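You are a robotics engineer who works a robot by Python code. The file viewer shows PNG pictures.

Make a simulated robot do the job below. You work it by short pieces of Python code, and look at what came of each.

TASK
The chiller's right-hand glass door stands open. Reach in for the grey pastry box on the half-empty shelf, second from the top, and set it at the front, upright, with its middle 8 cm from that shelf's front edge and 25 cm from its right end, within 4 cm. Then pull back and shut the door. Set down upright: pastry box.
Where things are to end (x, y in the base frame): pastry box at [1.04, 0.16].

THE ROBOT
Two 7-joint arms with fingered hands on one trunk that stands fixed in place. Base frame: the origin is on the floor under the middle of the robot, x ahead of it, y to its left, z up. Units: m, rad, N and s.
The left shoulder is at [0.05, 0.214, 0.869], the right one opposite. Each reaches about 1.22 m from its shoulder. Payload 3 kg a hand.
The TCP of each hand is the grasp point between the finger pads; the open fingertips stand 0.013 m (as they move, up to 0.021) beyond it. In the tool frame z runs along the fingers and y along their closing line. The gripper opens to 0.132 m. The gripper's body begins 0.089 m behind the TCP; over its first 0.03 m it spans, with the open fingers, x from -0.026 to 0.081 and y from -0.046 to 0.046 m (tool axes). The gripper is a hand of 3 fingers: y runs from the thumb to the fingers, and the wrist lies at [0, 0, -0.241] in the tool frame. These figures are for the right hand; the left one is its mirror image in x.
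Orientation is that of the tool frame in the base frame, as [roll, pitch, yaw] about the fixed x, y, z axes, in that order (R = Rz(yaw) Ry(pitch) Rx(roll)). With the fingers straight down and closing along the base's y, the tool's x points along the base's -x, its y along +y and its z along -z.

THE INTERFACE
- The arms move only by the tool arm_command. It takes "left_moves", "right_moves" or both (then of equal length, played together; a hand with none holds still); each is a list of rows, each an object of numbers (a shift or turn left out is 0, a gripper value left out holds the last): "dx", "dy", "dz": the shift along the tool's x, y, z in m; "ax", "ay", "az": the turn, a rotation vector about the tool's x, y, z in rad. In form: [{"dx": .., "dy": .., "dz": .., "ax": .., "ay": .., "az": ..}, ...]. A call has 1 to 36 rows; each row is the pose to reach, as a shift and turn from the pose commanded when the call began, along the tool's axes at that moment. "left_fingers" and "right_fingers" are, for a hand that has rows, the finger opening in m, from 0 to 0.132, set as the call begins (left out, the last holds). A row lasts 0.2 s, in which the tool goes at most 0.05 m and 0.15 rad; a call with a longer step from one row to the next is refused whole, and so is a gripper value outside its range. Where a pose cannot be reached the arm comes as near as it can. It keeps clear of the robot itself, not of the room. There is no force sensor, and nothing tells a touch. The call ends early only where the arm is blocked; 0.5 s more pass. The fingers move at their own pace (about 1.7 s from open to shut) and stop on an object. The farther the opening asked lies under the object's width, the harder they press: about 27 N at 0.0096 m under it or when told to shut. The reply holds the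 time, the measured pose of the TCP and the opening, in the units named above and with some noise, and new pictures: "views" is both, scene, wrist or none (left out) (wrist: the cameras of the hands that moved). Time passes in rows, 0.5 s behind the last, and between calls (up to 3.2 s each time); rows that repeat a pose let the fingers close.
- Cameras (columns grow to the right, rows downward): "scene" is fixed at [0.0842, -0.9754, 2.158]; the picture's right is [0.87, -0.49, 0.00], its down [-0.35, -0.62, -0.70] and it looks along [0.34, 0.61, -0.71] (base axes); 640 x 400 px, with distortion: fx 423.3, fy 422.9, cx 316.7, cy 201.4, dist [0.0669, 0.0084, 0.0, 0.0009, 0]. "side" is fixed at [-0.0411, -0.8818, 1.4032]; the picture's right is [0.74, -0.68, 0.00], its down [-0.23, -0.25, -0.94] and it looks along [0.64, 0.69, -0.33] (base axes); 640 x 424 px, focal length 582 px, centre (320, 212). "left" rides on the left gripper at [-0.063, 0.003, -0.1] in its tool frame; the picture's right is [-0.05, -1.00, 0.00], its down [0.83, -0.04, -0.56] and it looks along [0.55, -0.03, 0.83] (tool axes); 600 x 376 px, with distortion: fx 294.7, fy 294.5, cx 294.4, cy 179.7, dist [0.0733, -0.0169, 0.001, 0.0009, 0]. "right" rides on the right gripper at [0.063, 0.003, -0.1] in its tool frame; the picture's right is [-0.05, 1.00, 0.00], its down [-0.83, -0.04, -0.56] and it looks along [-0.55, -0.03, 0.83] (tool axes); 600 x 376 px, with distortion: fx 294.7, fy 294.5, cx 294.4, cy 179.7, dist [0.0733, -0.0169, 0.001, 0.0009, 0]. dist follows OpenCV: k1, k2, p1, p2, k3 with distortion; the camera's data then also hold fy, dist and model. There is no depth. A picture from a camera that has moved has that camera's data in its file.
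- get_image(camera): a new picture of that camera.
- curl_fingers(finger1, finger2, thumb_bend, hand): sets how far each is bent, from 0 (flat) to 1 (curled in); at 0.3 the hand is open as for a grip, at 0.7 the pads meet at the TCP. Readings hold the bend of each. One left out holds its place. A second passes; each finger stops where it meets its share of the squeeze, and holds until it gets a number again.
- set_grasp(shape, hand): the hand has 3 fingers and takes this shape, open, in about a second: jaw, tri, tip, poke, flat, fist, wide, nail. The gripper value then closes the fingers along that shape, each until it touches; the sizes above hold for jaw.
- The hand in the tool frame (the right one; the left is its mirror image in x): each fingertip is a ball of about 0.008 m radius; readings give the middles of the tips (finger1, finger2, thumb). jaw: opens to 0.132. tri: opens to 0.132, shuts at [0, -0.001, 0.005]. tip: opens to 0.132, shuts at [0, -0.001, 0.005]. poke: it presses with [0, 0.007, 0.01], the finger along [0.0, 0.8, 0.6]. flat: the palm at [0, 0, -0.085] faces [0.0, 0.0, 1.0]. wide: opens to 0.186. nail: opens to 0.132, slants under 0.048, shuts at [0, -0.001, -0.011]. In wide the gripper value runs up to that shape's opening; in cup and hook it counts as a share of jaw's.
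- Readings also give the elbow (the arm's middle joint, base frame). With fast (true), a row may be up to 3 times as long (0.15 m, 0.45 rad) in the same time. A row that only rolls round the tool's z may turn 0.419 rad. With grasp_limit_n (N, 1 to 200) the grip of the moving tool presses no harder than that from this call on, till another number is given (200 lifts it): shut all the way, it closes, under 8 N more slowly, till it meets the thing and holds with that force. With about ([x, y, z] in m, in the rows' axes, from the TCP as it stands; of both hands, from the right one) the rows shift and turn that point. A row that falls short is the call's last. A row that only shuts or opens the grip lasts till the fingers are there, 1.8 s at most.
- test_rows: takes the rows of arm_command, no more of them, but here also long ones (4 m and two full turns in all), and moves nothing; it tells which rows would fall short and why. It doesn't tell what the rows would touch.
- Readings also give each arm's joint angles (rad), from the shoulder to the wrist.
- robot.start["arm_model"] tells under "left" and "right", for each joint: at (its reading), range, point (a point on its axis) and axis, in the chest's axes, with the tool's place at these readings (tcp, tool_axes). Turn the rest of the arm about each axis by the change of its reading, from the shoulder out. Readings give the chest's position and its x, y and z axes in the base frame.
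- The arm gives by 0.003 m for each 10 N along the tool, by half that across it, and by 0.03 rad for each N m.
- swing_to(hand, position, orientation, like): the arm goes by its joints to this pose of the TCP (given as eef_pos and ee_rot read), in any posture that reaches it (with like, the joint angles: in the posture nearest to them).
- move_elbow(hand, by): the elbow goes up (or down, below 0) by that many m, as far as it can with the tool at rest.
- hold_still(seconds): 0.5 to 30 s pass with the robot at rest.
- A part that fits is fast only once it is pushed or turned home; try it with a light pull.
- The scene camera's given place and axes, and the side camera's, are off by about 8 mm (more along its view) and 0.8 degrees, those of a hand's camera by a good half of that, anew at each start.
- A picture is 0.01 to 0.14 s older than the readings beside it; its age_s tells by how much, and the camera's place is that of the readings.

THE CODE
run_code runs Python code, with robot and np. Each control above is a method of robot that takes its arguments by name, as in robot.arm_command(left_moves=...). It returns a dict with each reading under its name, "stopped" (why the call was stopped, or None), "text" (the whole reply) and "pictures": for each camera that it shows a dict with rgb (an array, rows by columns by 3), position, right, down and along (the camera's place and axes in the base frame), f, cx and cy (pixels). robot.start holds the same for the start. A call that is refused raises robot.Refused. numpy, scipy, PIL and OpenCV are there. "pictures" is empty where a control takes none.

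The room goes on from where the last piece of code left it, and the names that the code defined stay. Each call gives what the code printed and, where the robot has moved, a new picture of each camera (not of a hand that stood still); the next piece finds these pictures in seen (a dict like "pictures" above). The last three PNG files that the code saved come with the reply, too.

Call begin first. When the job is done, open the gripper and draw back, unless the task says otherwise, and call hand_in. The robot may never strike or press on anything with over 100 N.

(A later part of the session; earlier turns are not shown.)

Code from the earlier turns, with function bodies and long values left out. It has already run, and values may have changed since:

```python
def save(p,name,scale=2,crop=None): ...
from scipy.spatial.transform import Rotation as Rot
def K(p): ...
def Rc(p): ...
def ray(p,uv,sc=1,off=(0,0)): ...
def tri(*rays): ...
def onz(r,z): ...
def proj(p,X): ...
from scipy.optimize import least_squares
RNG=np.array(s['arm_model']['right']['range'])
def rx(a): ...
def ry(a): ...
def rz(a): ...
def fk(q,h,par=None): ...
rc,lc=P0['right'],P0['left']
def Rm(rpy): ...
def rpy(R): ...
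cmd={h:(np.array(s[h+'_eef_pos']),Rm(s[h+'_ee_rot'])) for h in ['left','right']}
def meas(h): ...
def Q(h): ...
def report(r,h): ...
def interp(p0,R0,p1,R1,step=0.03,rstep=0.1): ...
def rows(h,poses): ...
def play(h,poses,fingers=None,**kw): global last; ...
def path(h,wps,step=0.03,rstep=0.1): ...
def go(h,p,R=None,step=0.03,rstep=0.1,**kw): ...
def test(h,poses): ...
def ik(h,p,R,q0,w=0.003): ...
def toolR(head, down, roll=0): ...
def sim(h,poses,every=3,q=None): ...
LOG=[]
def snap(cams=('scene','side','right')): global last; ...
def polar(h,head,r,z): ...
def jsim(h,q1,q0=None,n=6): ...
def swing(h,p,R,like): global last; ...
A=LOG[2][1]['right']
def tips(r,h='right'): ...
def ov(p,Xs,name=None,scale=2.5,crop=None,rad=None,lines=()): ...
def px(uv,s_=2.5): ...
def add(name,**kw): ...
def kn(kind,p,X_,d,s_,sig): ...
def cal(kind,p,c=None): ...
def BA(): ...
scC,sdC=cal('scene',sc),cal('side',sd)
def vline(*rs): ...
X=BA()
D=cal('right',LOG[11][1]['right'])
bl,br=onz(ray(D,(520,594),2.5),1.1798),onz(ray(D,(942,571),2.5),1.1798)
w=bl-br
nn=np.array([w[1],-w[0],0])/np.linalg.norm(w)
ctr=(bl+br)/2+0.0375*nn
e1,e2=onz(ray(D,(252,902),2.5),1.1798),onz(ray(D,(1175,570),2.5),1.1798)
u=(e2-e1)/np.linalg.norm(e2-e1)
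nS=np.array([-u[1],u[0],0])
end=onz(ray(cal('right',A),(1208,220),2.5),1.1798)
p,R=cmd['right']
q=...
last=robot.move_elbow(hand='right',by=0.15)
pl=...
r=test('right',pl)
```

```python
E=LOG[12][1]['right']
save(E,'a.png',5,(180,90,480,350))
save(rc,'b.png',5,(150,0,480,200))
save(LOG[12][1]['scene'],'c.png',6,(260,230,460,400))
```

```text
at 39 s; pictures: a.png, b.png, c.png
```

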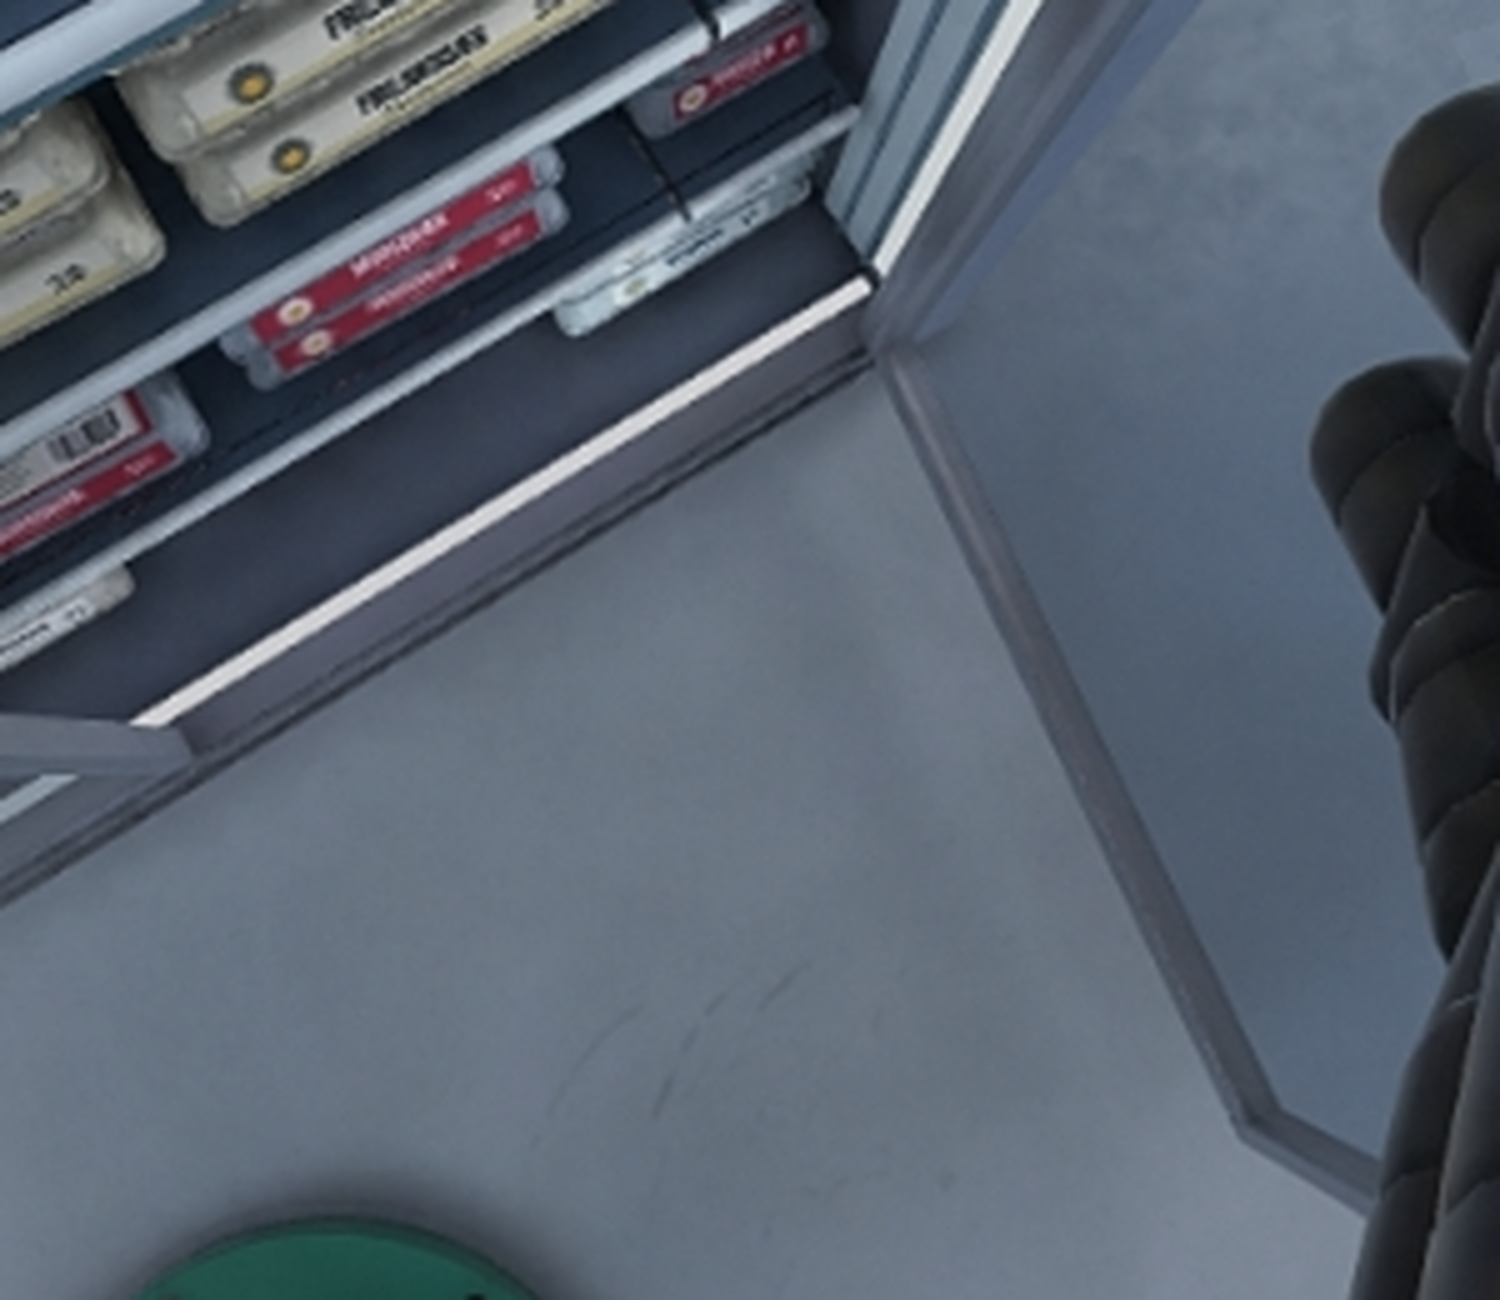

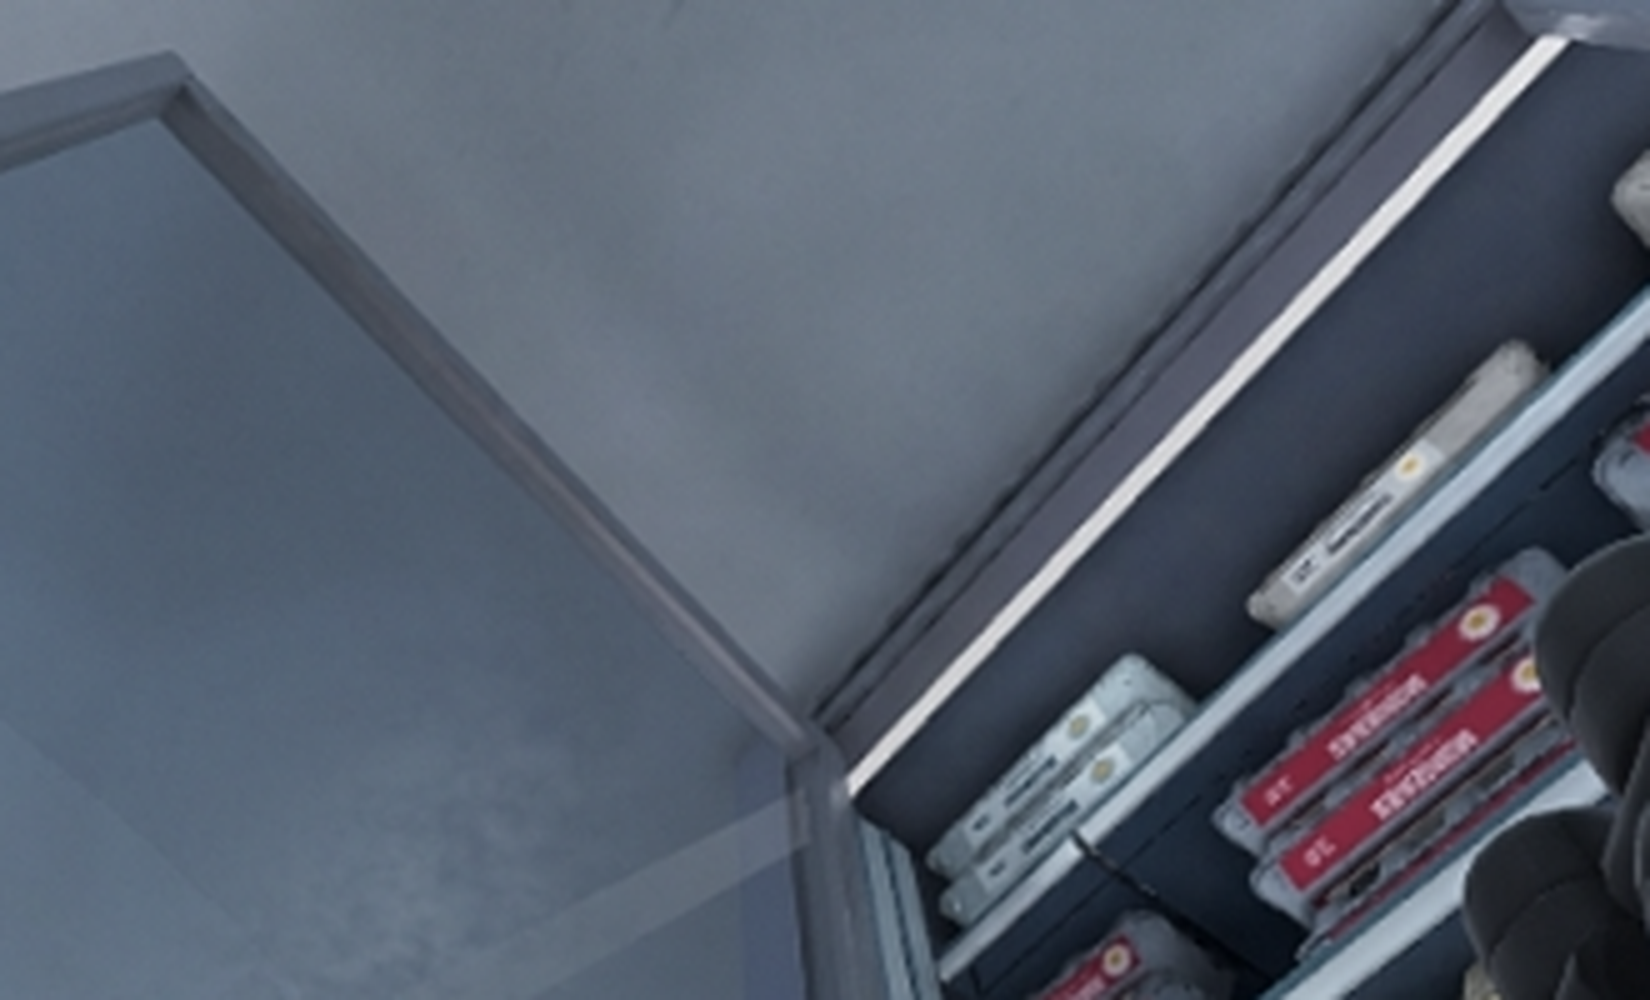

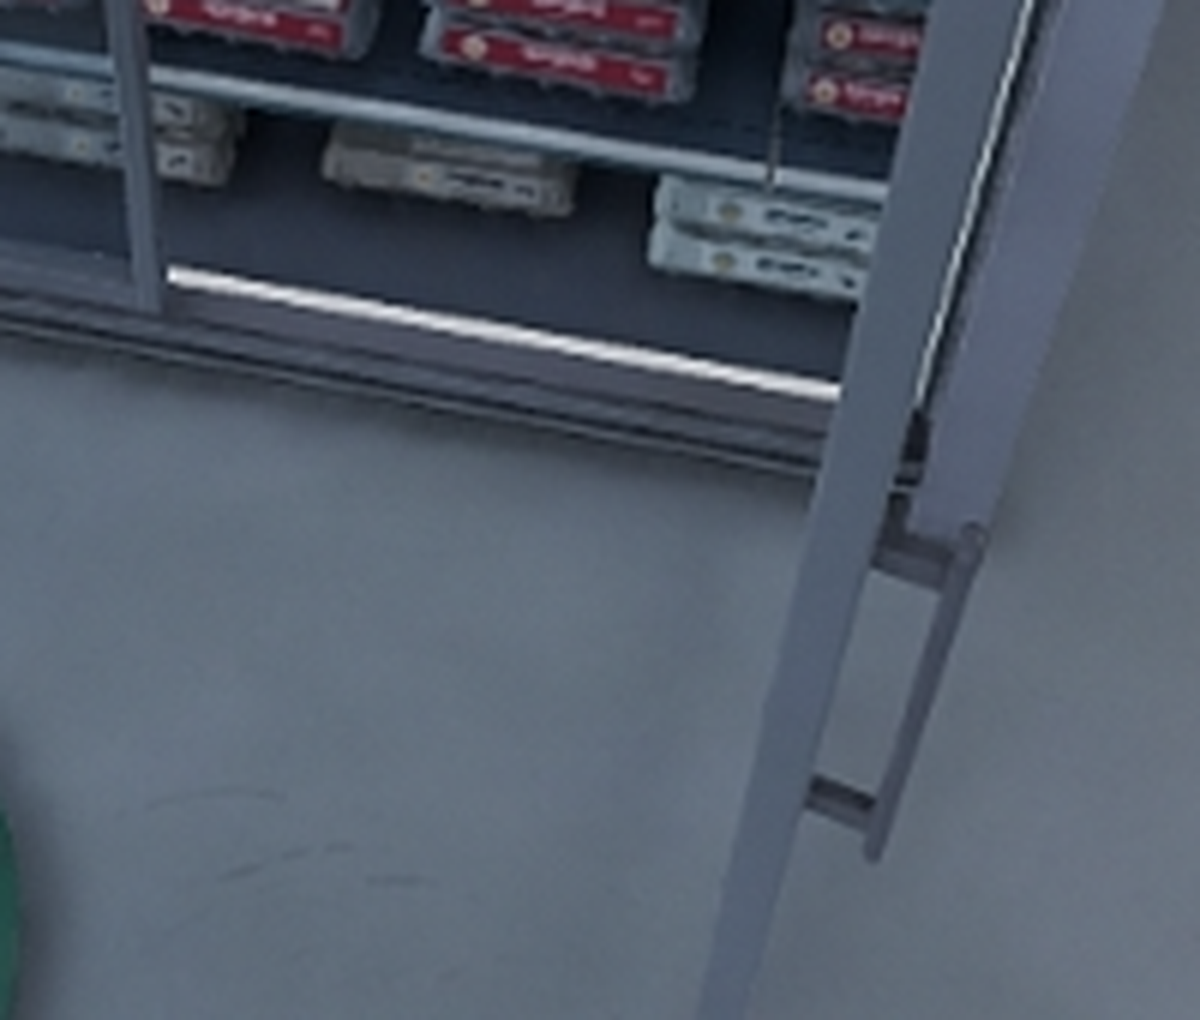

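```python
Ec=cal('right',E);r0c=cal('right',rc);r1c=cal('right',LOG[0][1]['right'])
rE=lambda uv:ray(Ec,uv,5,(180,90)); r0=lambda uv:ray(r0c,uv,5,(150,0)); rS=lambda uv:ray(scC,uv,6,(260,230))
print('inner corner free',tri(rE((1248,1128)),r0((186,86)),ray(r1c,(603,215),2)))
print('inner corner hinge',tri(rE((888,355)),r0((815,742))))
print('left door corner',tri(rE((190,762)),rS((163,312))))
print('white strip end',tri(rE((868,284)),r0((848,788))))
for z in [0.1,0.13,0.16]:
    print(z,onz(rE((1248,1128)),z),onz(r0((186,86)),z),onz(rE((888,355)),z),onz(r0((815,742)),z),onz(rE((190,762)),z),onz(rS((163,312)),z))
print('free edge inner',vline(ray(sdC,(1240,0),2.5),rS((870,270))),'outer',vline(ray(sdC,(1412,0),2.5),rS((960,270))))
for uv in [(870,270),(955,270),(700,1015),(748,1015),(1100,200),(975,535)]:
    o,d=rS(uv)
    print(uv,np.degrees(np.arctan2(d[1],d[0])))
for uv in [(1186,0),(1240,0),(1330,0),(1412,0),(1408,645),(1320,700)]:
    o,d=ray(sdC,uv,2.5); print(uv,np.degrees(np.arctan2(d[1],d[0])))
```

```text
inner corner free (array([ 0.5762, -0.514 ,  0.2557]), [0.004, 0.0027, 0.0066])
inner corner hinge (array([ 1.0406, -0.1476,  0.2168]), [0.0005, 0.0005])
left door corner (array([0.5719, 0.2924, 0.1327]), [0.0059, 0.0059])
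white strip end (array([ 1.1067, -0.1191,  0.1772]), [0.0006, 0.0006])
0.1 [ 0.5593 -0.5784  0.1   ] [ 0.5854 -0.5602  0.1   ] [ 1.0775 -0.1593  0.1   ] [ 1.1018 -0.1412  0.1   ] [0.5647 0.3054 0.1   ] [0.5837 0.3081 0.1   ]
0.13 [ 0.5621 -0.5654  0.13  ] [ 0.5831 -0.5511  0.13  ] [ 1.0679 -0.1562  0.13  ] [ 1.0862 -0.1429  0.13  ] [0.5673 0.2974 0.13  ] [0.5764 0.2894 0.13  ]
0.16 [ 0.5648 -0.5523  0.16  ] [ 0.5809 -0.542   0.16  ] [ 1.0583 -0.1531  0.16  ] [ 1.0705 -0.1447  0.16  ] [0.5699 0.2895 0.16  ] [0.5692 0.2706 0.16  ]
free edge inner [ 0.7235 -0.4104] outer [ 0.5906 -0.5757]
(870, 270) 41.829400496801455
(955, 270) 38.962272742138
(700, 1015) 41.346746722619514
(748, 1015) 38.85607735028353
(1100, 200) 35.104353853861504
(975, 535) 35.45342271432561
(1186, 0) 33.72716768010383
(1240, 0) 31.862931413662537
(1330, 0) 28.832211166153517
(1412, 0) 26.162538684682747
(1408, 645) 23.146699336192807
(1320, 700) 26.093034451345115
at 39 s; pictures: none, as the robot has not moved
```

```python
H=np.array([1.09,-0.152,0]);TH0=218.8;THC=139.2
def dframe(th):
    t=np.radians(th);a=np.array([np.cos(t),np.sin(t),0]);o=np.array([-np.sin(t),np.cos(t),0]);return a,o   # radial, outward
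def dpt(th,a_,o_,z): a,o=dframe(th);return H+a*a_+o*o_+[0,0,z]
for nm,P_,th in [('handle',[0.617,-0.606,0],TH0),('free inner',[0.567,-0.55,0],TH0),('free outer',[0.5906,-0.5757,0],TH0),('left door edge',[0.572,0.29,0],THC),('left handle',[0.54,0.265,0],THC)]:
    a,o=dframe(th);print(nm,(P_-H)@a,(P_-H)@o)
def body(q,h='right'):
    p,R,pts=fk(q,h);S=[(x,0.075) for x in pts[:6]]+[(x,0.068) for x in pts[6:10]]+[(x,0.058) for x in pts[10:13]]
    S+=[(p+R@[0,0,-0.18],0.05),(p+R@[0,0,-0.12],0.046),(p+R@[0.066,0,-0.1],0.025),(p+R@[0,0.03,-0.06],0.025),(p+R@[0,-0.03,-0.06],0.025)]
    return S
def doorclr(q,th):
    a,o=dframe(th);m=[]
    for x,r in body(q):
        A_,O_=(x-H)@a,(x-H)@o
        d1=np.hypot(max(A_-0.68,0,-A_),max(O_-0.02,-0.025-O_,0))
        d2=np.linalg.norm([max(abs(A_-0.655)-0.015,0),max(O_-0.07,-O_,0),max(x[2]-1.11,0.75-x[2],0)])
        m.append(min(d1,d2)-r)
    return np.array(m)
def margin(q): return (np.minimum(q-RNG[:,0],RNG[:,1]-q)*np.array([1,3,2,4,1,3,1])).min()
def pushpose(th,z,dn,roll,h0,h1,a_=0.58,o_=0.022):
    f=(TH0-th)/(TH0-THC);R=toolR(h0+(h1-h0)*f,dn,roll)
    return dpt(th,a_,o_,z)-R[:,2]*0.005,R
res=[]
for z in [1.2,1.35]:
  for dn in [15,30,45]:
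    for h0,h1 in [(80,49),(90,49)]:
      for q0 in [np.array([0.9,0.2,0,0.3,1.2,0.5,0.5]),np.array([1.4,0.1,-0.3,0.3,1.5,0.5,0.5])]:
        q=q0;mc=1;mm=9;me=0;qs=[]
        for th in np.linspace(TH0,THC,12):
            p,R=pushpose(th,z,dn,0,h0,h1);q,e,er=ik('right',p,R,q);qs.append(q)
            mc=min(mc,doorclr(q,th).min());mm=min(mm,margin(q));me=max(me,e)
        print(z,dn,h0,'clr %.3f margin %.2f err %.3f'%(mc,mm,me),qs[0].round(2),qs[5].round(2),qs[-1].round(2))
```

```text
handle 0.6531049877720524 0.05743583330349943
free inner 0.6569820725822164 -0.017537283300886133
free outer 0.6546934145619001 0.017279552346054026
left door edge 0.6809353457912365 0.0038800582687985607
left handle 0.68882367247234 0.04371439398777569
1.2 15 80 clr -0.025 margin 0.00 err 0.110 [ 1.34  0.45 -0.25 -0.04  1.61  0.68  0.24] [ 1.47  0.57 -0.63 -0.3   1.34  0.68  1.15] [ 0.48  0.51 -0.63 -0.3   0.21  0.56  1.57]
1.2 15 80 clr -0.025 margin 0.00 err 0.110 [ 1.34  0.45 -0.25 -0.04  1.61  0.68  0.24] [ 1.47  0.57 -0.63 -0.3   1.34  0.68  1.15] [ 0.48  0.51 -0.63 -0.3   0.21  0.56  1.57]
1.2 15 90 clr -0.029 margin 0.00 err 0.105 [ 1.37  0.46 -0.29 -0.05  1.64  0.68  0.23] [ 1.44  0.58 -0.63 -0.3   1.35  0.68  1.13] [ 0.48  0.51 -0.63 -0.3   0.21  0.56  1.57]
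1.2 15 90 clr -0.029 margin 0.00 err 0.105 [ 1.37  0.46 -0.29 -0.05  1.64  0.68  0.23] [ 1.44  0.58 -0.63 -0.3   1.35  0.68  1.13] [ 0.48  0.51 -0.63 -0.3   0.21  0.56  1.57]
1.2 30 80 clr -0.029 margin 0.00 err 0.078 [ 1.33  0.38 -0.25  0.01  1.42  0.68  0.06] [ 1.56  0.49 -0.63 -0.3   1.38  0.68  1.24] [ 0.48  0.48 -0.63 -0.3   0.2   0.62  1.67]
1.2 30 80 clr -0.029 margin 0.00 err 0.078 [ 1.33  0.38 -0.25  0.01  1.42  0.68  0.06] [ 1.56  0.49 -0.63 -0.3   1.38  0.68  1.24] [ 0.48  0.48 -0.63 -0.3   0.2   0.62  1.67]
1.2 30 90 clr -0.039 margin 0.00 err 0.074 [ 1.36  0.38 -0.28  0.    1.44  0.68 -0.02] [ 1.56  0.49 -0.63 -0.28  1.42  0.68  1.14] [ 0.48  0.48 -0.63 -0.3   0.2   0.62  1.67]
1.2 30 90 clr -0.039 margin 0.00 err 0.074 [ 1.36  0.38 -0.28  0.    1.44  0.68 -0.02] [ 1.56  0.49 -0.63 -0.28  1.42  0.68  1.14] [ 0.48  0.48 -0.63 -0.3   0.2   0.62  1.67]
1.2 45 80 clr -0.043 margin 0.00 err 0.046 [ 1.05  0.3  -0.11  0.08  1.01  0.68 -0.18] [ 0.5   0.01  0.02  0.41  0.73  0.52 -0.13] [-0.08  0.08 -0.3   0.3   1.06  0.33  0.86]
1.2 45 80 clr -0.043 margin 0.00 err 0.046 [ 1.05  0.3  -0.11  0.08  1.02  0.68 -0.18] [ 0.5   0.01  0.02  0.41  0.73  0.52 -0.13] [-0.08  0.08 -0.3   0.3   1.06  0.33  0.86]
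1.2 45 90 clr -0.046 margin 0.00 err 0.064 [ 0.99  0.29 -0.09  0.1   0.94  0.68 -0.35] [ 0.48  0.03  0.04  0.39  0.7   0.54 -0.17] [-0.08  0.08 -0.3   0.3   1.05  0.33  0.86]
1.2 45 90 clr -0.046 margin 0.00 err 0.064 [ 0.99  0.29 -0.1   0.1   0.94  0.68 -0.35] [ 0.48  0.03  0.04  0.39  0.7   0.54 -0.17] [-0.08  0.08 -0.3   0.3   1.05  0.33  0.86]
1.35 15 80 clr -0.041 margin 0.00 err 0.060 [ 1.16  0.41 -0.12 -0.05  1.77  0.68  0.47] [ 1.71  0.45 -0.63 -0.3   1.61  0.56  1.25] [ 1.63  0.11 -0.63 -0.3   1.37  0.24  1.92]
1.35 15 80 clr -0.041 margin 0.00 err 0.060 [ 1.16  0.41 -0.12 -0.05  1.77  0.68  0.47] [ 1.71  0.45 -0.63 -0.3   1.61  0.56  1.25] [ 1.63  0.11 -0.63 -0.3   1.37  0.24  1.92]
1.35 15 90 clr -0.046 margin 0.00 err 0.080 [ 1.19  0.44 -0.15 -0.07  1.84  0.68  0.48] [ 1.64  0.48 -0.63 -0.3   1.59  0.58  1.22] [ 1.63  0.11 -0.63 -0.3   1.37  0.24  1.92]
1.35 15 90 clr -0.046 margin 0.00 err 0.080 [ 1.19  0.44 -0.15 -0.07  1.84  0.68  0.48] [ 1.64  0.48 -0.63 -0.3   1.59  0.58  1.22] [ 1.63  0.11 -0.63 -0.3   1.37  0.24  1.92]
1.35 30 80 clr -0.046 margin 0.00 err 0.071 [ 1.23  0.36 -0.16 -0.03  1.57  0.68  0.32] [ 1.96  0.3  -0.57 -0.25  1.99  0.56  1.05] [ 1.33  0.09 -0.53 -0.18  1.62  0.36  1.66]
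1.35 30 80 clr -0.046 margin 0.00 err 0.071 [ 1.24  0.36 -0.16 -0.03  1.57  0.68  0.32] [ 1.96  0.3  -0.57 -0.25  1.99  0.56  1.05] [ 1.33  0.09 -0.53 -0.18  1.62  0.36  1.66]
1.35 30 90 clr -0.046 margin 0.00 err 0.089 [ 1.28  0.37 -0.2  -0.04  1.63  0.68  0.27] [ 1.86  0.31 -0.54 -0.22  2.01  0.58  0.97] [ 1.34  0.09 -0.53 -0.18  1.63  0.36  1.65]
1.35 30 90 clr -0.046 margin 0.00 err 0.089 [ 1.28  0.37 -0.2  -0.04  1.63  0.68  0.27] [ 1.86  0.31 -0.54 -0.22  2.01  0.58  0.97] [ 1.34  0.09 -0.53 -0.18  1.63  0.36  1.65]
1.35 45 80 clr -0.046 margin 0.00 err 0.079 [ 1.17  0.28 -0.14  0.02  1.27  0.68  0.08] [ 1.91  0.2  -0.44 -0.18  2.14  0.63  0.93] [ 1.84 -0.15 -0.32 -0.05  2.66  0.5   1.26]
1.35 45 80 clr -0.046 margin 0.00 err 0.079 [ 1.17  0.28 -0.14  0.02  1.28  0.68  0.08] [ 1.91  0.2  -0.44 -0.18  2.14  0.63  0.93] [ 1.84 -0.15 -0.32 -0.05  2.66  0.5   1.26]
1.35 45 90 clr -0.046 margin 0.00 err 0.093 [ 1.2   0.28 -0.17  0.03  1.3   0.68 -0.05] [ 1.83  0.2  -0.43 -0.15  2.13  0.66  0.83] [ 1.83 -0.15 -0.32 -0.05  2.65  0.5   1.25]
1.35 45 90 clr -0.046 margin 0.00 err 0.093 [ 1.21  0.28 -0.17  0.03  1.3   0.68 -0.04] [ 1.83  0.2  -0.43 -0.15  2.13  0.66  0.83] [ 1.83 -0.15 -0.32 -0.05  2.65  0.5   1.25]
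at 39 s; pictures: none, as the robot has not moved
```

```python
MULT=np.array([1,3,2,4,1,3,1.])
def best(th,a_,o_,z,q0,clr=0.03,qprev=None,wz=0.02):
    a,o=dframe(th);lo=RNG[:,0]+0.2/MULT;hi=RNG[:,1]-0.2/MULT
    def f(q):
        p,R,_=fk(q,'right');t=p+R[:,2]*0.005;c=doorclr(q,th);need=np.r_[[clr+0.02]*13,clr,clr,clr,0.008,0.008]
        r=[(t-H)@a-a_,(t-H)@o-o_,wz*(t[2]-z),0.01*(R[:,2]@o+1),0.01*(R[:,0]@o-1)]+list(np.maximum(need-c,0))
        r+=list(0.002*MULT*(q-(q0 if qprev is None else qprev)))
        return np.array(r)
    r=least_squares(f,np.clip(q0,lo+1e-3,hi-1e-3),bounds=(lo,hi));return r.x,r.cost
rng=np.random.default_rng(0)
for a_ in [0.6,0.64]:
  out=[]
  for k in range(14):
    q0=RNG[:,0]+(RNG[:,1]-RNG[:,0])*rng.random(7);q0[0]=0.5+rng.random();q0[5]=abs(q0[5])
    q,c=best(TH0,a_,0.022,1.3,q0);q,c=best(TH0,a_,0.022,1.3,q);q,c=best(TH0,a_,0.022,1.3,q);out.append((c,q))
  for c,q in sorted(out,key=lambda x:x[0])[:6]:
    p,R,pts=fk(q,'right');a,o=dframe(TH0)
    print(a_,'%.5f'%c,q.round(2),'p',p.round(3),'z',R[:,2].round(2),'z.o',(R[:,2]@o).round(2),'clr',doorclr(q,TH0).min().round(3))
```

```text
0.6 0.00005 [ 0.88  0.58 -0.05 -0.1   2.51  0.61  1.63] p [ 0.639 -0.553  1.331] z [0.09 0.71 0.7 ] z.o -0.5 clr 0.014
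0.6 0.00025 [ 0.89  0.58 -0.04 -0.1   2.5   0.61 -0.28] p [ 0.643 -0.558  1.325] z [0.11 0.71 0.7 ] z.o -0.48 clr -0.005
0.6 0.00032 [ 0.27  0.01 -0.09  0.57 -2.44  0.31  0.65] p [ 0.626 -0.533  1.299] z [ 0.69 -0.71  0.14] z.o 0.99 clr 0.003
0.6 0.00032 [ 0.2  -0.01  0.11  0.52  0.99 -0.25  1.29] p [ 0.626 -0.533  1.301] z [ 0.7  -0.7  -0.12] z.o 0.99 clr 0.003
0.6 0.00032 [ 0.24  0.03 -0.16  0.56 -2.27  0.32  1.12] p [ 0.626 -0.533  1.3  ] z [ 0.63 -0.76  0.17] z.o 0.99 clr 0.003
0.6 0.00032 [ 0.34  0.   -0.17  0.49 -1.68  0.14 -2.37] p [ 0.626 -0.533  1.302] z [ 0.64 -0.75 -0.16] z.o 0.99 clr 0.003
0.64 0.00004 [0.98 0.3  0.07 0.22 1.01 0.61 1.88] p [ 0.602 -0.575  1.094] z [ 0.58  0.73 -0.37] z.o -0.21 clr 0.007
0.64 0.00004 [0.97 0.3  0.08 0.22 1.   0.61 1.88] p [ 0.602 -0.575  1.095] z [ 0.58  0.73 -0.37] z.o -0.21 clr 0.007
0.64 0.00005 [ 1.18  0.58 -0.07 -0.24  1.86  0.61 -2.8 ] p [ 0.6   -0.575  1.274] z [0.61 0.79 0.02] z.o -0.23 clr 0.006
0.64 0.00005 [0.66 0.25 0.35 0.25 1.16 0.61 0.71] p [ 0.6   -0.575  1.277] z [0.71 0.68 0.17] z.o -0.08 clr 0.006
0.64 0.00024 [ 1.13  0.01 -0.24  0.53  2.26  0.46  2.32] p [ 0.591 -0.566  1.299] z [ 1.   -0.06  0.03] z.o 0.67 clr 0.001
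0.64 0.00024 [ 0.92  0.02  0.12  0.51  1.78  0.29 -0.41] p [ 0.591 -0.566  1.298] z [ 1.   -0.06 -0.03] z.o 0.67 clr 0.001
at 39 s; pictures: none, as the robot has not moved
```

```python
def hookpose(th,hd,dn,z,gap=0.0,fw=0.035):
    R=toolR(hd,dn,90);c=dpt(th,0.655,0.057,z)
    return c+R[:,0]*(0.031+gap)+R[:,2]*fw,R
for z,dn in [(0.97,30),(1.0,45),(1.02,55)]:
  for h0,h1 in [(0,10),(15,20),(25,25)]:
    q=np.array([0.8,0.15,0,0.35,0.5,0.4,2.4]);mc=np.ones(18);mm=9;me=0;qs=[]
    for f,th in zip(np.linspace(0,1,9),np.linspace(TH0,180,9)):
        p,R=hookpose(th,h0+(h1-h0)*f,dn,z);q,e,er=ik('right',p,R,q);qs.append(q)
        mc=np.minimum(mc,doorclr(q,th));mm=min(mm,margin(q));me=max(me,e)
    print(z,dn,h0,'arm clr %.3f hand %.3f margin %.2f err %.3f'%(mc[:13].min(),mc[13:16].min(),mm,me),qs[0].round(2),qs[4].round(2),qs[-1].round(2))
print()
for z,dn in [(1.2,20),(1.2,35),(1.25,30),(1.35,20)]:
  for h0 in [50,60,70]:
    q=np.array([0.5,0.0,0,0.45,0.8,0.4,1.5]);mc=np.ones(18);mm=9;me=0;qs=[]
    for f,th in zip(np.linspace(0,1,9),np.linspace(182,THC,9)):
        R=toolR(h0+(45-h0)*f,dn,90);p=dpt(th,0.59,0.025,z);q,e,er=ik('right',p,R,q);qs.append(q)
        mc=np.minimum(mc,doorclr(q,th));mm=min(mm,margin(q));me=max(me,e)
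    print(z,dn,h0,'arm clr %.3f hand %.3f margin %.2f err %.3f'%(mc[:13].min(),mc[13:16].min(),mm,me),qs[0].round(2),qs[4].round(2),qs[-1].round(2))
```

```text
0.97 30 0 arm clr 0.074 hand 0.008 margin 0.00 err 0.080 [0.48 0.18 0.56 0.41 0.39 0.12 1.39] [ 0.95  0.11  0.56  0.65 -0.01 -0.01  1.57] [ 0.49 -0.01  0.02  0.65  1.55  0.19  1.  ]
0.97 30 15 arm clr 0.093 hand 0.016 margin 0.00 err 0.064 [0.63 0.24 0.36 0.36 0.75 0.27 1.17] [0.92 0.12 0.47 0.61 0.67 0.1  0.85] [0.63 0.02 0.02 0.65 1.5  0.27 0.77]
0.97 30 25 arm clr 0.100 hand 0.014 margin 0.00 err 0.055 [0.71 0.28 0.26 0.32 0.82 0.36 1.14] [0.89 0.13 0.36 0.58 0.81 0.19 0.78] [0.66 0.04 0.01 0.65 1.48 0.3  0.68]
1.0 45 0 arm clr 0.050 hand -0.005 margin 0.00 err 0.040 [0.67 0.19 0.21 0.39 0.56 0.19 1.74] [0.77 0.04 0.29 0.6  0.52 0.06 1.57] [ 0.3  -0.06 -0.01  0.65  1.17  0.13  1.61]
1.0 45 15 arm clr 0.063 hand 0.002 margin 0.00 err 0.031 [0.72 0.23 0.17 0.34 0.62 0.3  1.55] [0.78 0.07 0.24 0.57 0.63 0.15 1.34] [ 0.42 -0.04 -0.02  0.65  1.27  0.19  1.27]
1.0 45 25 arm clr 0.070 hand 0.002 margin 0.00 err 0.025 [0.76 0.26 0.13 0.3  0.66 0.37 1.46] [0.79 0.08 0.19 0.54 0.69 0.21 1.23] [ 0.46 -0.03 -0.02  0.65  1.29  0.22  1.15]
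1.02 55 0 arm clr 0.029 hand -0.014 margin 0.00 err 0.012 [0.76 0.2  0.05 0.35 0.52 0.26 2.01] [0.7  0.03 0.11 0.56 0.55 0.15 1.84] [ 0.23 -0.08 -0.02  0.65  0.82  0.12  2.03]
1.02 55 15 arm clr 0.039 hand -0.009 margin 0.00 err 0.005 [0.77 0.23 0.06 0.3  0.53 0.34 1.79] [0.72 0.06 0.1  0.53 0.57 0.21 1.62] [ 0.32 -0.07  0.01  0.65  0.93  0.15  1.68]
1.02 55 25 arm clr 0.047 hand -0.008 margin 0.00 err 0.001 [0.79 0.25 0.05 0.26 0.55 0.4  1.67] [0.74 0.07 0.09 0.51 0.6  0.26 1.49] [ 0.36 -0.06  0.04  0.65  0.9   0.15  1.58]

1.2 20 50 arm clr 0.126 hand 0.043 margin 0.13 err 0.000 [ 0.66 -0.04  0.17  0.56  1.    0.39  1.13] [-0.06 -0.08  0.1   0.61  1.64  0.19  0.99] [-0.51  0.05 -0.04  0.49  2.15  0.11  0.95]
1.2 20 60 arm clr 0.142 hand 0.055 margin 0.21 err 0.000 [0.62 0.   0.18 0.52 0.89 0.44 1.14] [-0.   -0.06  0.11  0.59  1.48  0.23  1.05] [-0.5   0.05 -0.05  0.49  2.15  0.11  0.96]
1.2 20 70 arm clr 0.157 hand 0.064 margin 0.27 err 0.000 [0.57 0.04 0.18 0.47 0.81 0.5  1.14] [ 0.04 -0.05  0.1   0.58  1.39  0.27  1.09] [-0.49  0.05 -0.06  0.49  2.14  0.12  0.99]
1.2 35 50 arm clr 0.100 hand 0.032 margin 0.41 err 0.000 [ 0.55 -0.05  0.07  0.51  0.86  0.41  1.43] [-0.08 -0.07 -0.08  0.53  1.22  0.26  1.69] [-0.27  0.06 -0.25  0.39  1.24  0.21  2.2 ]
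1.2 35 60 arm clr 0.115 hand 0.042 margin 0.47 err 0.000 [ 0.54 -0.01  0.09  0.47  0.79  0.46  1.37] [-0.03 -0.06 -0.06  0.52  1.18  0.29  1.62] [-0.27  0.06 -0.25  0.39  1.24  0.21  2.2 ]
1.2 35 70 arm clr 0.130 hand 0.050 margin 0.50 err 0.000 [0.51 0.02 0.1  0.43 0.74 0.51 1.31] [ 0.01 -0.05 -0.05  0.51  1.16  0.32  1.57] [-0.26  0.06 -0.26  0.39  1.26  0.22  2.19]
1.25 30 50 arm clr 0.110 hand 0.036 margin 0.47 err 0.000 [ 0.57 -0.05  0.1   0.49  0.88  0.43  1.47] [-0.04 -0.08 -0.08  0.52  1.24  0.28  1.7 ] [-0.25  0.05 -0.25  0.39  1.29  0.21  2.17]
1.25 30 60 arm clr 0.125 hand 0.047 margin 0.53 err 0.000 [ 0.55 -0.01  0.12  0.45  0.82  0.48  1.42] [ 0.01 -0.07 -0.05  0.51  1.21  0.31  1.64] [-0.25  0.04 -0.25  0.38  1.3   0.22  2.17]
1.25 30 70 arm clr 0.141 hand 0.055 margin 0.41 err 0.000 [0.52 0.03 0.12 0.41 0.78 0.54 1.37] [ 0.05 -0.06 -0.04  0.5   1.19  0.34  1.58] [-0.24  0.04 -0.26  0.38  1.32  0.22  2.16]
1.35 20 50 arm clr 0.126 hand 0.043 margin 0.60 err 0.000 [ 0.58 -0.05  0.14  0.45  0.94  0.46  1.59] [ 0.03 -0.1  -0.06  0.49  1.31  0.3   1.73] [-0.2   0.03 -0.24  0.36  1.4   0.21  2.13]
1.35 20 60 arm clr 0.142 hand 0.055 margin 0.48 err 0.000 [ 0.54 -0.01  0.16  0.41  0.91  0.52  1.55] [ 0.07 -0.08 -0.04  0.48  1.29  0.34  1.68] [-0.19  0.03 -0.24  0.36  1.41  0.22  2.13]
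1.35 20 70 arm clr 0.157 hand 0.064 margin 0.28 err 0.000 [0.51 0.03 0.16 0.36 0.9  0.59 1.52] [ 0.11 -0.07 -0.02  0.47  1.27  0.38  1.63] [-0.17  0.02 -0.25  0.36  1.43  0.22  2.13]
at 39 s; pictures: none, as the robot has not moved
```

```python
def simd(poses,ths,q=None,every=3):
    q=Q('right') if q is None else q
    ths=[ths]*len(poses) if np.isscalar(ths) else ths
    for i,((p,R),th) in enumerate(zip(poses,ths)):
        q,e,er=ik('right',p,R,q);c=doorclr(q,th)
        if i%every==0 or i==len(poses)-1:
            print(i,round(th,1),p.round(3),q.round(2),'err %.3f arm %.3f hand %.3f fing %.3f marg %.2f'%(e,c[:13].min(),c[13:16].min(),c[16:].min(),margin(q)),'elbow',fk(q,'right')[2][8].round(2))
    return q
pre=hookpose(TH0,22,42,1.04,gap=0.06)
pl=path('right',[(polar('right',0,0.45,1.2),toolR(10,70,30)),(polar('right',-30,0.42,1.18),toolR(0,72,60)),(polar('right',-52,0.52,1.14),toolR(0,62,75)),(polar('right',-50,0.68,1.07),toolR(15,48,90)),pre])
q=simd(pl,TH0);r=test('right',pl[:36])
ths=np.linspace(TH0,190,8);q=simd([hookpose(t,22,42,1.04) for t in ths],ths,q,1)
ths=np.linspace(196,THC,8);q=simd([(dpt(t,0.59,0.025,1.24),toolR(62-15*(196-t)/57,30,90)) for t in ths],ths,q,1)
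```

```text
0 218.8 [ 0.68  -0.035  1.245] [ 0.17  0.03 -0.27  0.33  0.82  0.34  1.2 ] err 0.000 arm 0.322 hand 0.302 fing 0.285 marg 0.72 elbow [ 0.25 -0.1   1.45]
3 218.8 [ 0.62  -0.094  1.23 ] [ 0.22 -0.01 -0.26  0.36  0.78  0.38  1.33] err 0.000 arm 0.315 hand 0.280 fing 0.279 marg 0.73 elbow [ 0.21 -0.11  1.47]
6 218.8 [ 0.56  -0.154  1.215] [ 0.31 -0.04 -0.25  0.38  0.72  0.43  1.43] err 0.000 arm 0.300 hand 0.257 fing 0.273 marg 0.74 elbow [ 0.19 -0.12  1.47]
9 218.8 [ 0.5   -0.214  1.2  ] [ 0.42 -0.06 -0.23  0.39  0.65  0.48  1.5 ] err 0.000 arm 0.278 hand 0.233 fing 0.266 marg 0.60 elbow [ 0.17 -0.14  1.48]
12 218.8 [ 0.468 -0.292  1.192] [ 0.59 -0.07 -0.2   0.41  0.62  0.48  1.56] err 0.000 arm 0.241 hand 0.187 fing 0.232 marg 0.60 elbow [ 0.16 -0.17  1.48]
15 218.8 [ 0.435 -0.371  1.185] [ 0.78 -0.06 -0.17  0.42  0.59  0.48  1.63] err 0.000 arm 0.204 hand 0.144 fing 0.200 marg 0.59 elbow [ 0.16 -0.2   1.48]
18 218.8 [ 0.408 -0.452  1.174] [ 0.96 -0.05 -0.14  0.42  0.56  0.48  1.65] err 0.000 arm 0.183 hand 0.124 fing 0.153 marg 0.62 elbow [ 0.16 -0.25  1.48]
21 218.8 [ 0.389 -0.538  1.157] [ 1.12 -0.01 -0.09  0.41  0.56  0.45  1.58] err 0.000 arm 0.195 hand 0.153 fing 0.132 marg 0.69 elbow [ 0.15 -0.33  1.48]
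24 218.8 [ 0.37  -0.623  1.14 ] [ 1.25  0.04 -0.04  0.39  0.57  0.44  1.54] err 0.000 arm 0.237 hand 0.194 fing 0.161 marg 0.73 elbow [ 0.14 -0.4   1.46]
27 218.8 [ 0.429 -0.679  1.105] [ 1.22  0.12 -0.01  0.35  0.64  0.44  1.53] err 0.000 arm 0.231 hand 0.179 fing 0.147 marg 0.73 elbow [ 0.16 -0.49  1.42]
30 218.8 [ 0.487 -0.735  1.07 ] [1.19 0.21 0.01 0.28 0.73 0.46 1.53] err 0.000 arm 0.245 hand 0.184 fing 0.153 marg 0.67 elbow [ 0.19 -0.58  1.36]
33 218.8 [ 0.567 -0.712  1.047] [1.09 0.24 0.   0.27 0.8  0.44 1.53] err 0.000 arm 0.181 hand 0.122 fing 0.087 marg 0.73 elbow [ 0.24 -0.58  1.34]
36 218.8 [ 0.647 -0.689  1.024] [ 1.    0.28 -0.01  0.24  0.86  0.42  1.55] err 0.000 arm 0.125 hand 0.059 fing 0.047 marg 0.77 elbow [ 0.29 -0.59  1.3 ]
37 218.8 [ 0.673 -0.681  1.017] [ 0.98  0.29 -0.01  0.22  0.88  0.42  1.57] err 0.000 arm 0.110 hand 0.045 fing 0.050 marg 0.78 elbow [ 0.31 -0.59  1.29]
every row is in reach
right fingertips at the last pose, as now bent (base frame): [[0.58, -0.724, 0.976], [0.572, -0.702, 0.976], [0.671, -0.678, 1.083]]
0 218.8 [ 0.651 -0.626  1.017] [ 0.94  0.24 -0.    0.31  0.92  0.38  1.44] err 0.000 arm 0.075 hand 0.008 fing -0.008 marg 0.90 elbow [ 0.3  -0.55  1.32]
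1 214.7 [ 0.62  -0.591  1.017] [0.93 0.19 0.01 0.37 0.94 0.36 1.35] err 0.000 arm 0.078 hand 0.008 fing -0.007 marg 0.97 elbow [ 0.27 -0.52  1.34]
2 210.6 [ 0.591 -0.553  1.017] [0.92 0.16 0.02 0.42 0.96 0.34 1.26] err 0.000 arm 0.081 hand 0.007 fing -0.007 marg 0.90 elbow [ 0.25 -0.49  1.36]
3 206.5 [ 0.565 -0.514  1.017] [0.91 0.12 0.03 0.47 0.99 0.31 1.19] err 0.000 arm 0.084 hand 0.006 fing -0.007 marg 0.71 elbow [ 0.23 -0.47  1.37]
4 202.3 [ 0.542 -0.473  1.017] [0.89 0.08 0.04 0.51 1.02 0.29 1.13] err 0.000 arm 0.087 hand 0.005 fing -0.007 marg 0.53 elbow [ 0.21 -0.44  1.38]
5 198.2 [ 0.521 -0.43   1.017] [0.87 0.05 0.05 0.56 1.06 0.27 1.08] err 0.000 arm 0.090 hand 0.005 fing -0.007 marg 0.36 elbow [ 0.19 -0.41  1.39]
6 194.1 [ 0.504 -0.386  1.017] [0.83 0.02 0.06 0.59 1.11 0.25 1.04] err 0.000 arm 0.093 hand 0.005 fing -0.007 marg 0.21 elbow [ 0.17 -0.38  1.4 ]
7 190.0 [ 0.491 -0.341  1.017] [ 0.78 -0.02  0.07  0.63  1.17  0.23  1.01] err 0.000 arm 0.096 hand 0.005 fing -0.008 marg 0.07 elbow [ 0.15 -0.35  1.4 ]
0 196.0 [ 0.53  -0.339  1.24 ] [0.79 0.09 0.07 0.35 0.87 0.6  1.32] err 0.000 arm 0.107 hand 0.034 fing 0.007 marg 0.24 elbow [ 0.21 -0.43  1.44]
1 187.9 [ 0.509 -0.258  1.24 ] [0.74 0.02 0.04 0.42 0.93 0.55 1.3 ] err 0.000 arm 0.116 hand 0.041 fing 0.009 marg 0.40 elbow [ 0.18 -0.36  1.46]
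2 179.8 [ 0.5   -0.175  1.24 ] [ 0.62 -0.04  0.01  0.48  1.04  0.5   1.33] err 0.000 arm 0.125 hand 0.047 fing 0.011 marg 0.55 elbow [ 0.15 -0.29  1.47]
3 171.7 [ 0.503 -0.091  1.24 ] [ 0.42 -0.07 -0.05  0.51  1.18  0.44  1.4 ] err 0.000 arm 0.135 hand 0.052 fing 0.013 marg 0.53 elbow [ 0.14 -0.23  1.47]
4 163.5 [ 0.517 -0.009  1.24 ] [ 0.17 -0.08 -0.12  0.52  1.35  0.38  1.51] err 0.000 arm 0.143 hand 0.057 fing 0.015 marg 0.50 elbow [ 0.13 -0.18  1.46]
5 155.4 [0.543 0.071 1.24 ] [-0.05 -0.06 -0.19  0.5   1.48  0.32  1.64] err 0.000 arm 0.150 hand 0.060 fing 0.016 marg 0.57 elbow [ 0.15 -0.12  1.45]
6 147.3 [0.58  0.146 1.24 ] [-0.16 -0.02 -0.25  0.46  1.54  0.28  1.81] err 0.000 arm 0.154 hand 0.062 fing 0.017 marg 0.75 elbow [ 0.18 -0.07  1.44]
7 139.2 [0.627 0.215 1.24 ] [-0.16  0.04 -0.31  0.39  1.49  0.25  2.06] err 0.000 arm 0.156 hand 0.063 fing 0.017 marg 0.64 elbow [ 0.22 -0.03  1.42]
at 39 s; pictures: scene, side
```

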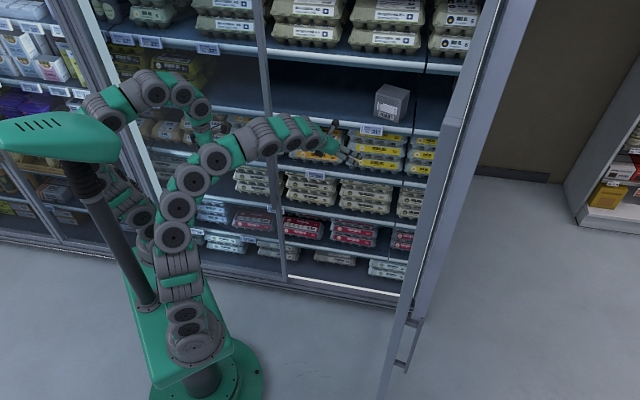

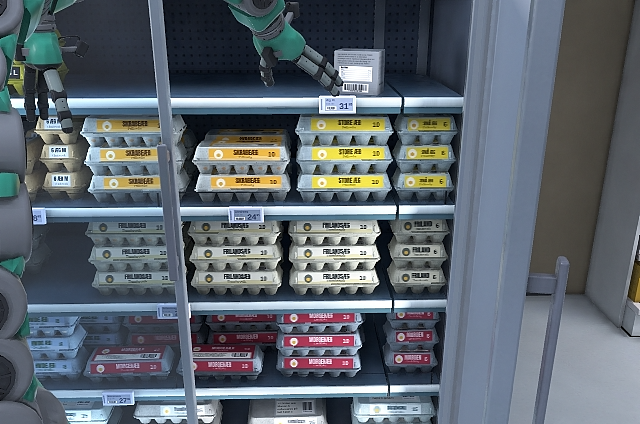

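```python
last=robot.set_grasp(shape='jaw',hand='right')
play('right',pl[:16],fingers=0.0,grasp_limit_n=14)
print(doorclr(Q('right'),TH0).min(),last['right_elbow'])
play('right',pl[16:31])
print(doorclr(Q('right'),TH0).min(),last['right_elbow'],last['right_fingertips'])
d=snap(); ov(cal('right',d['right']),[X['h_top'],X['h_bot']],'a.png',2.5)
```

```text
t 43.9 stopped None right pos [ 0.4352 -0.3716  1.1863] err [-0.0001 -0.0004  0.0013] rot err 0.0027 open 0.0518 q [0.794, -0.066, -0.185, 0.419, 0.611, 0.487, 1.613]
0.1435478799055475 [0.1689, -0.2011, 1.4831]
t 47.8 stopped None right pos [ 0.4856 -0.7358  1.0703] err [-0.0015 -0.0012  0.0003] rot err 0.0035 open 0.0 q [1.054, 0.211, 0.119, 0.272, 0.553, 0.452, 1.566]
0.15515873328110702 [0.1789, -0.5853, 1.3564] [[0.0115, 0.0009, 0.0037], [-0.0125, 0.0007, 0.0042], [0.0002, -0.0045, 0.0021]]
log 13
at 48 s; pictures: scene, right, side, a.png
```

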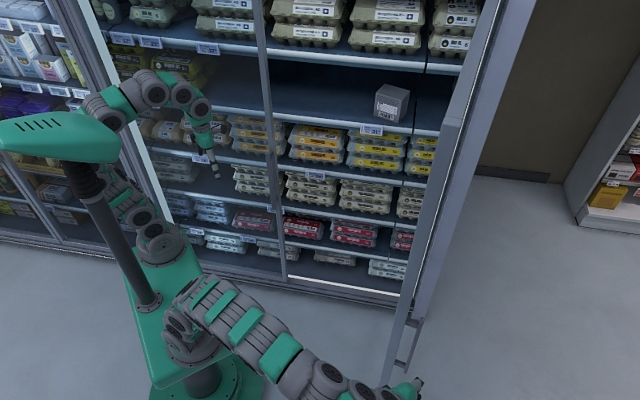

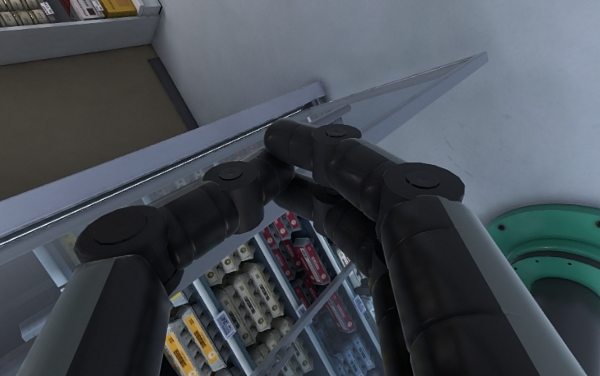

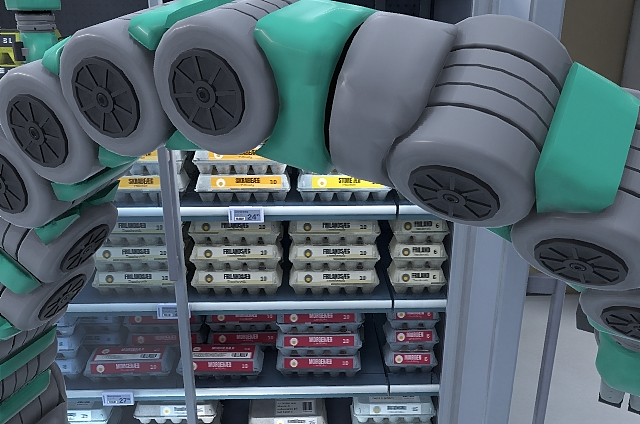

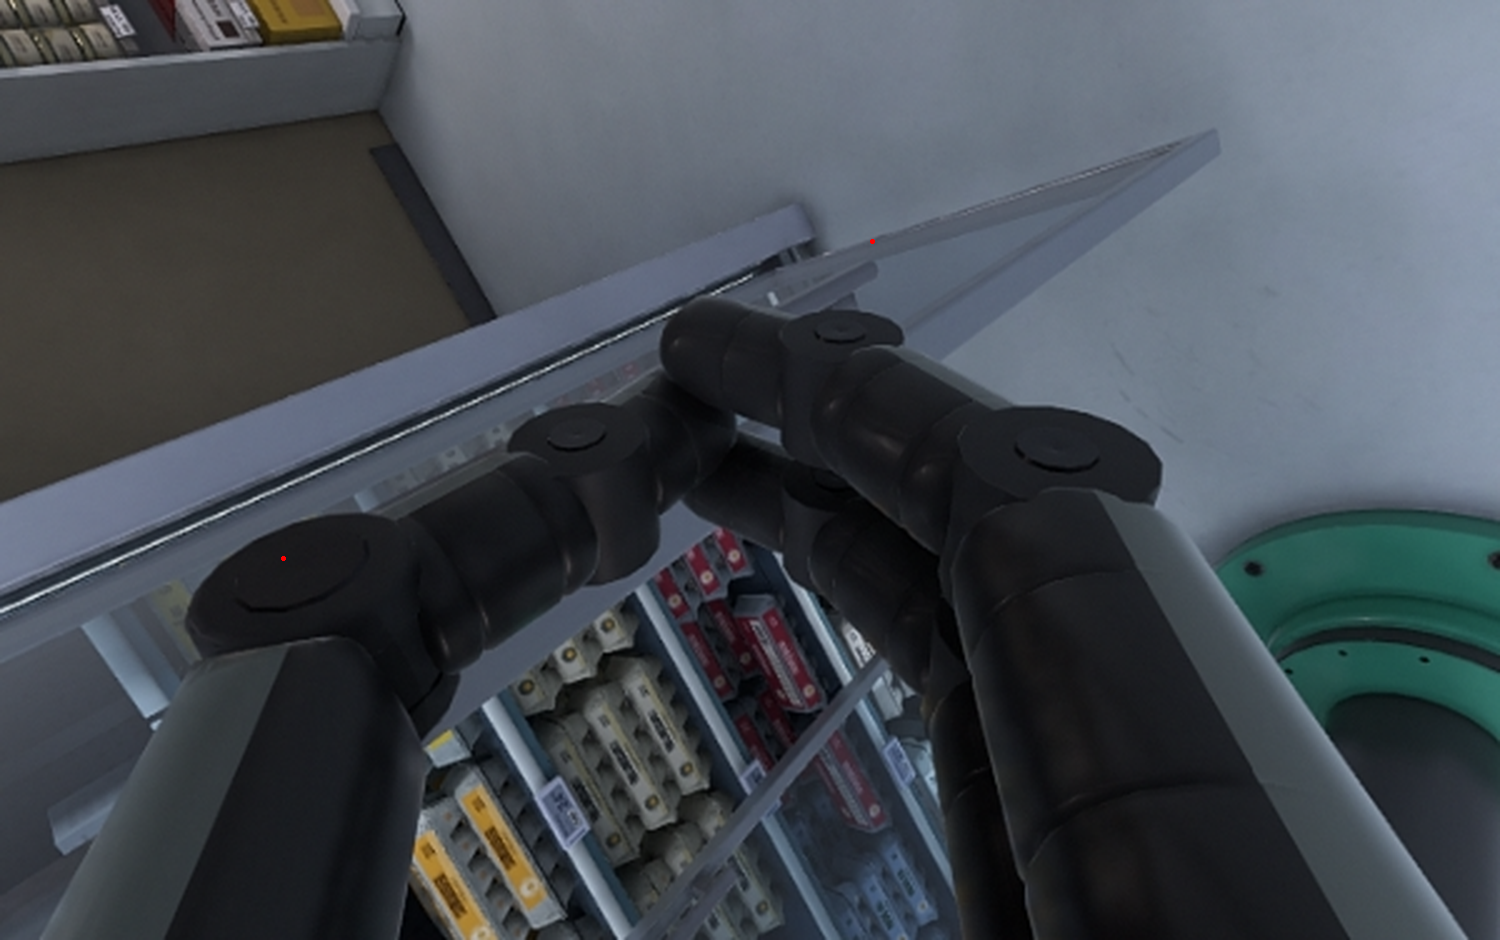

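```python
play('right',[cmd['right']]*9,fingers=0.13)
d=snap(); ov(cal('right',d['right']),[X['h_top'],X['h_bot']],'a.png',2.5)
go('right',[0.60,-0.77,1.08],toolR(35,42,90))
print(doorclr(Q('right'),TH0).min())
d=snap(); ov(cal('right',d['right']),[X['h_top'],X['h_bot']],'b.png',2.5)
```

```text
t 50.8 stopped None right pos [ 0.4877 -0.7351  1.0688] err [ 0.0006 -0.0005 -0.0012] rot err 0.0011 open 0.1285 q [1.052, 0.211, 0.117, 0.272, 0.553, 0.45, 1.566]
log 14
t 52.6 stopped None right pos [ 0.5891 -0.7662  1.0789] err [-0.0109  0.0038 -0.0011] rot err 0.0372 open 0.1285 q [1.056, 0.452, 0.068, -0.077, 0.918, 0.686, 1.85]
0.13767534422688338
log 15
at 53 s; pictures: scene, right, side, a.png, b.png
```

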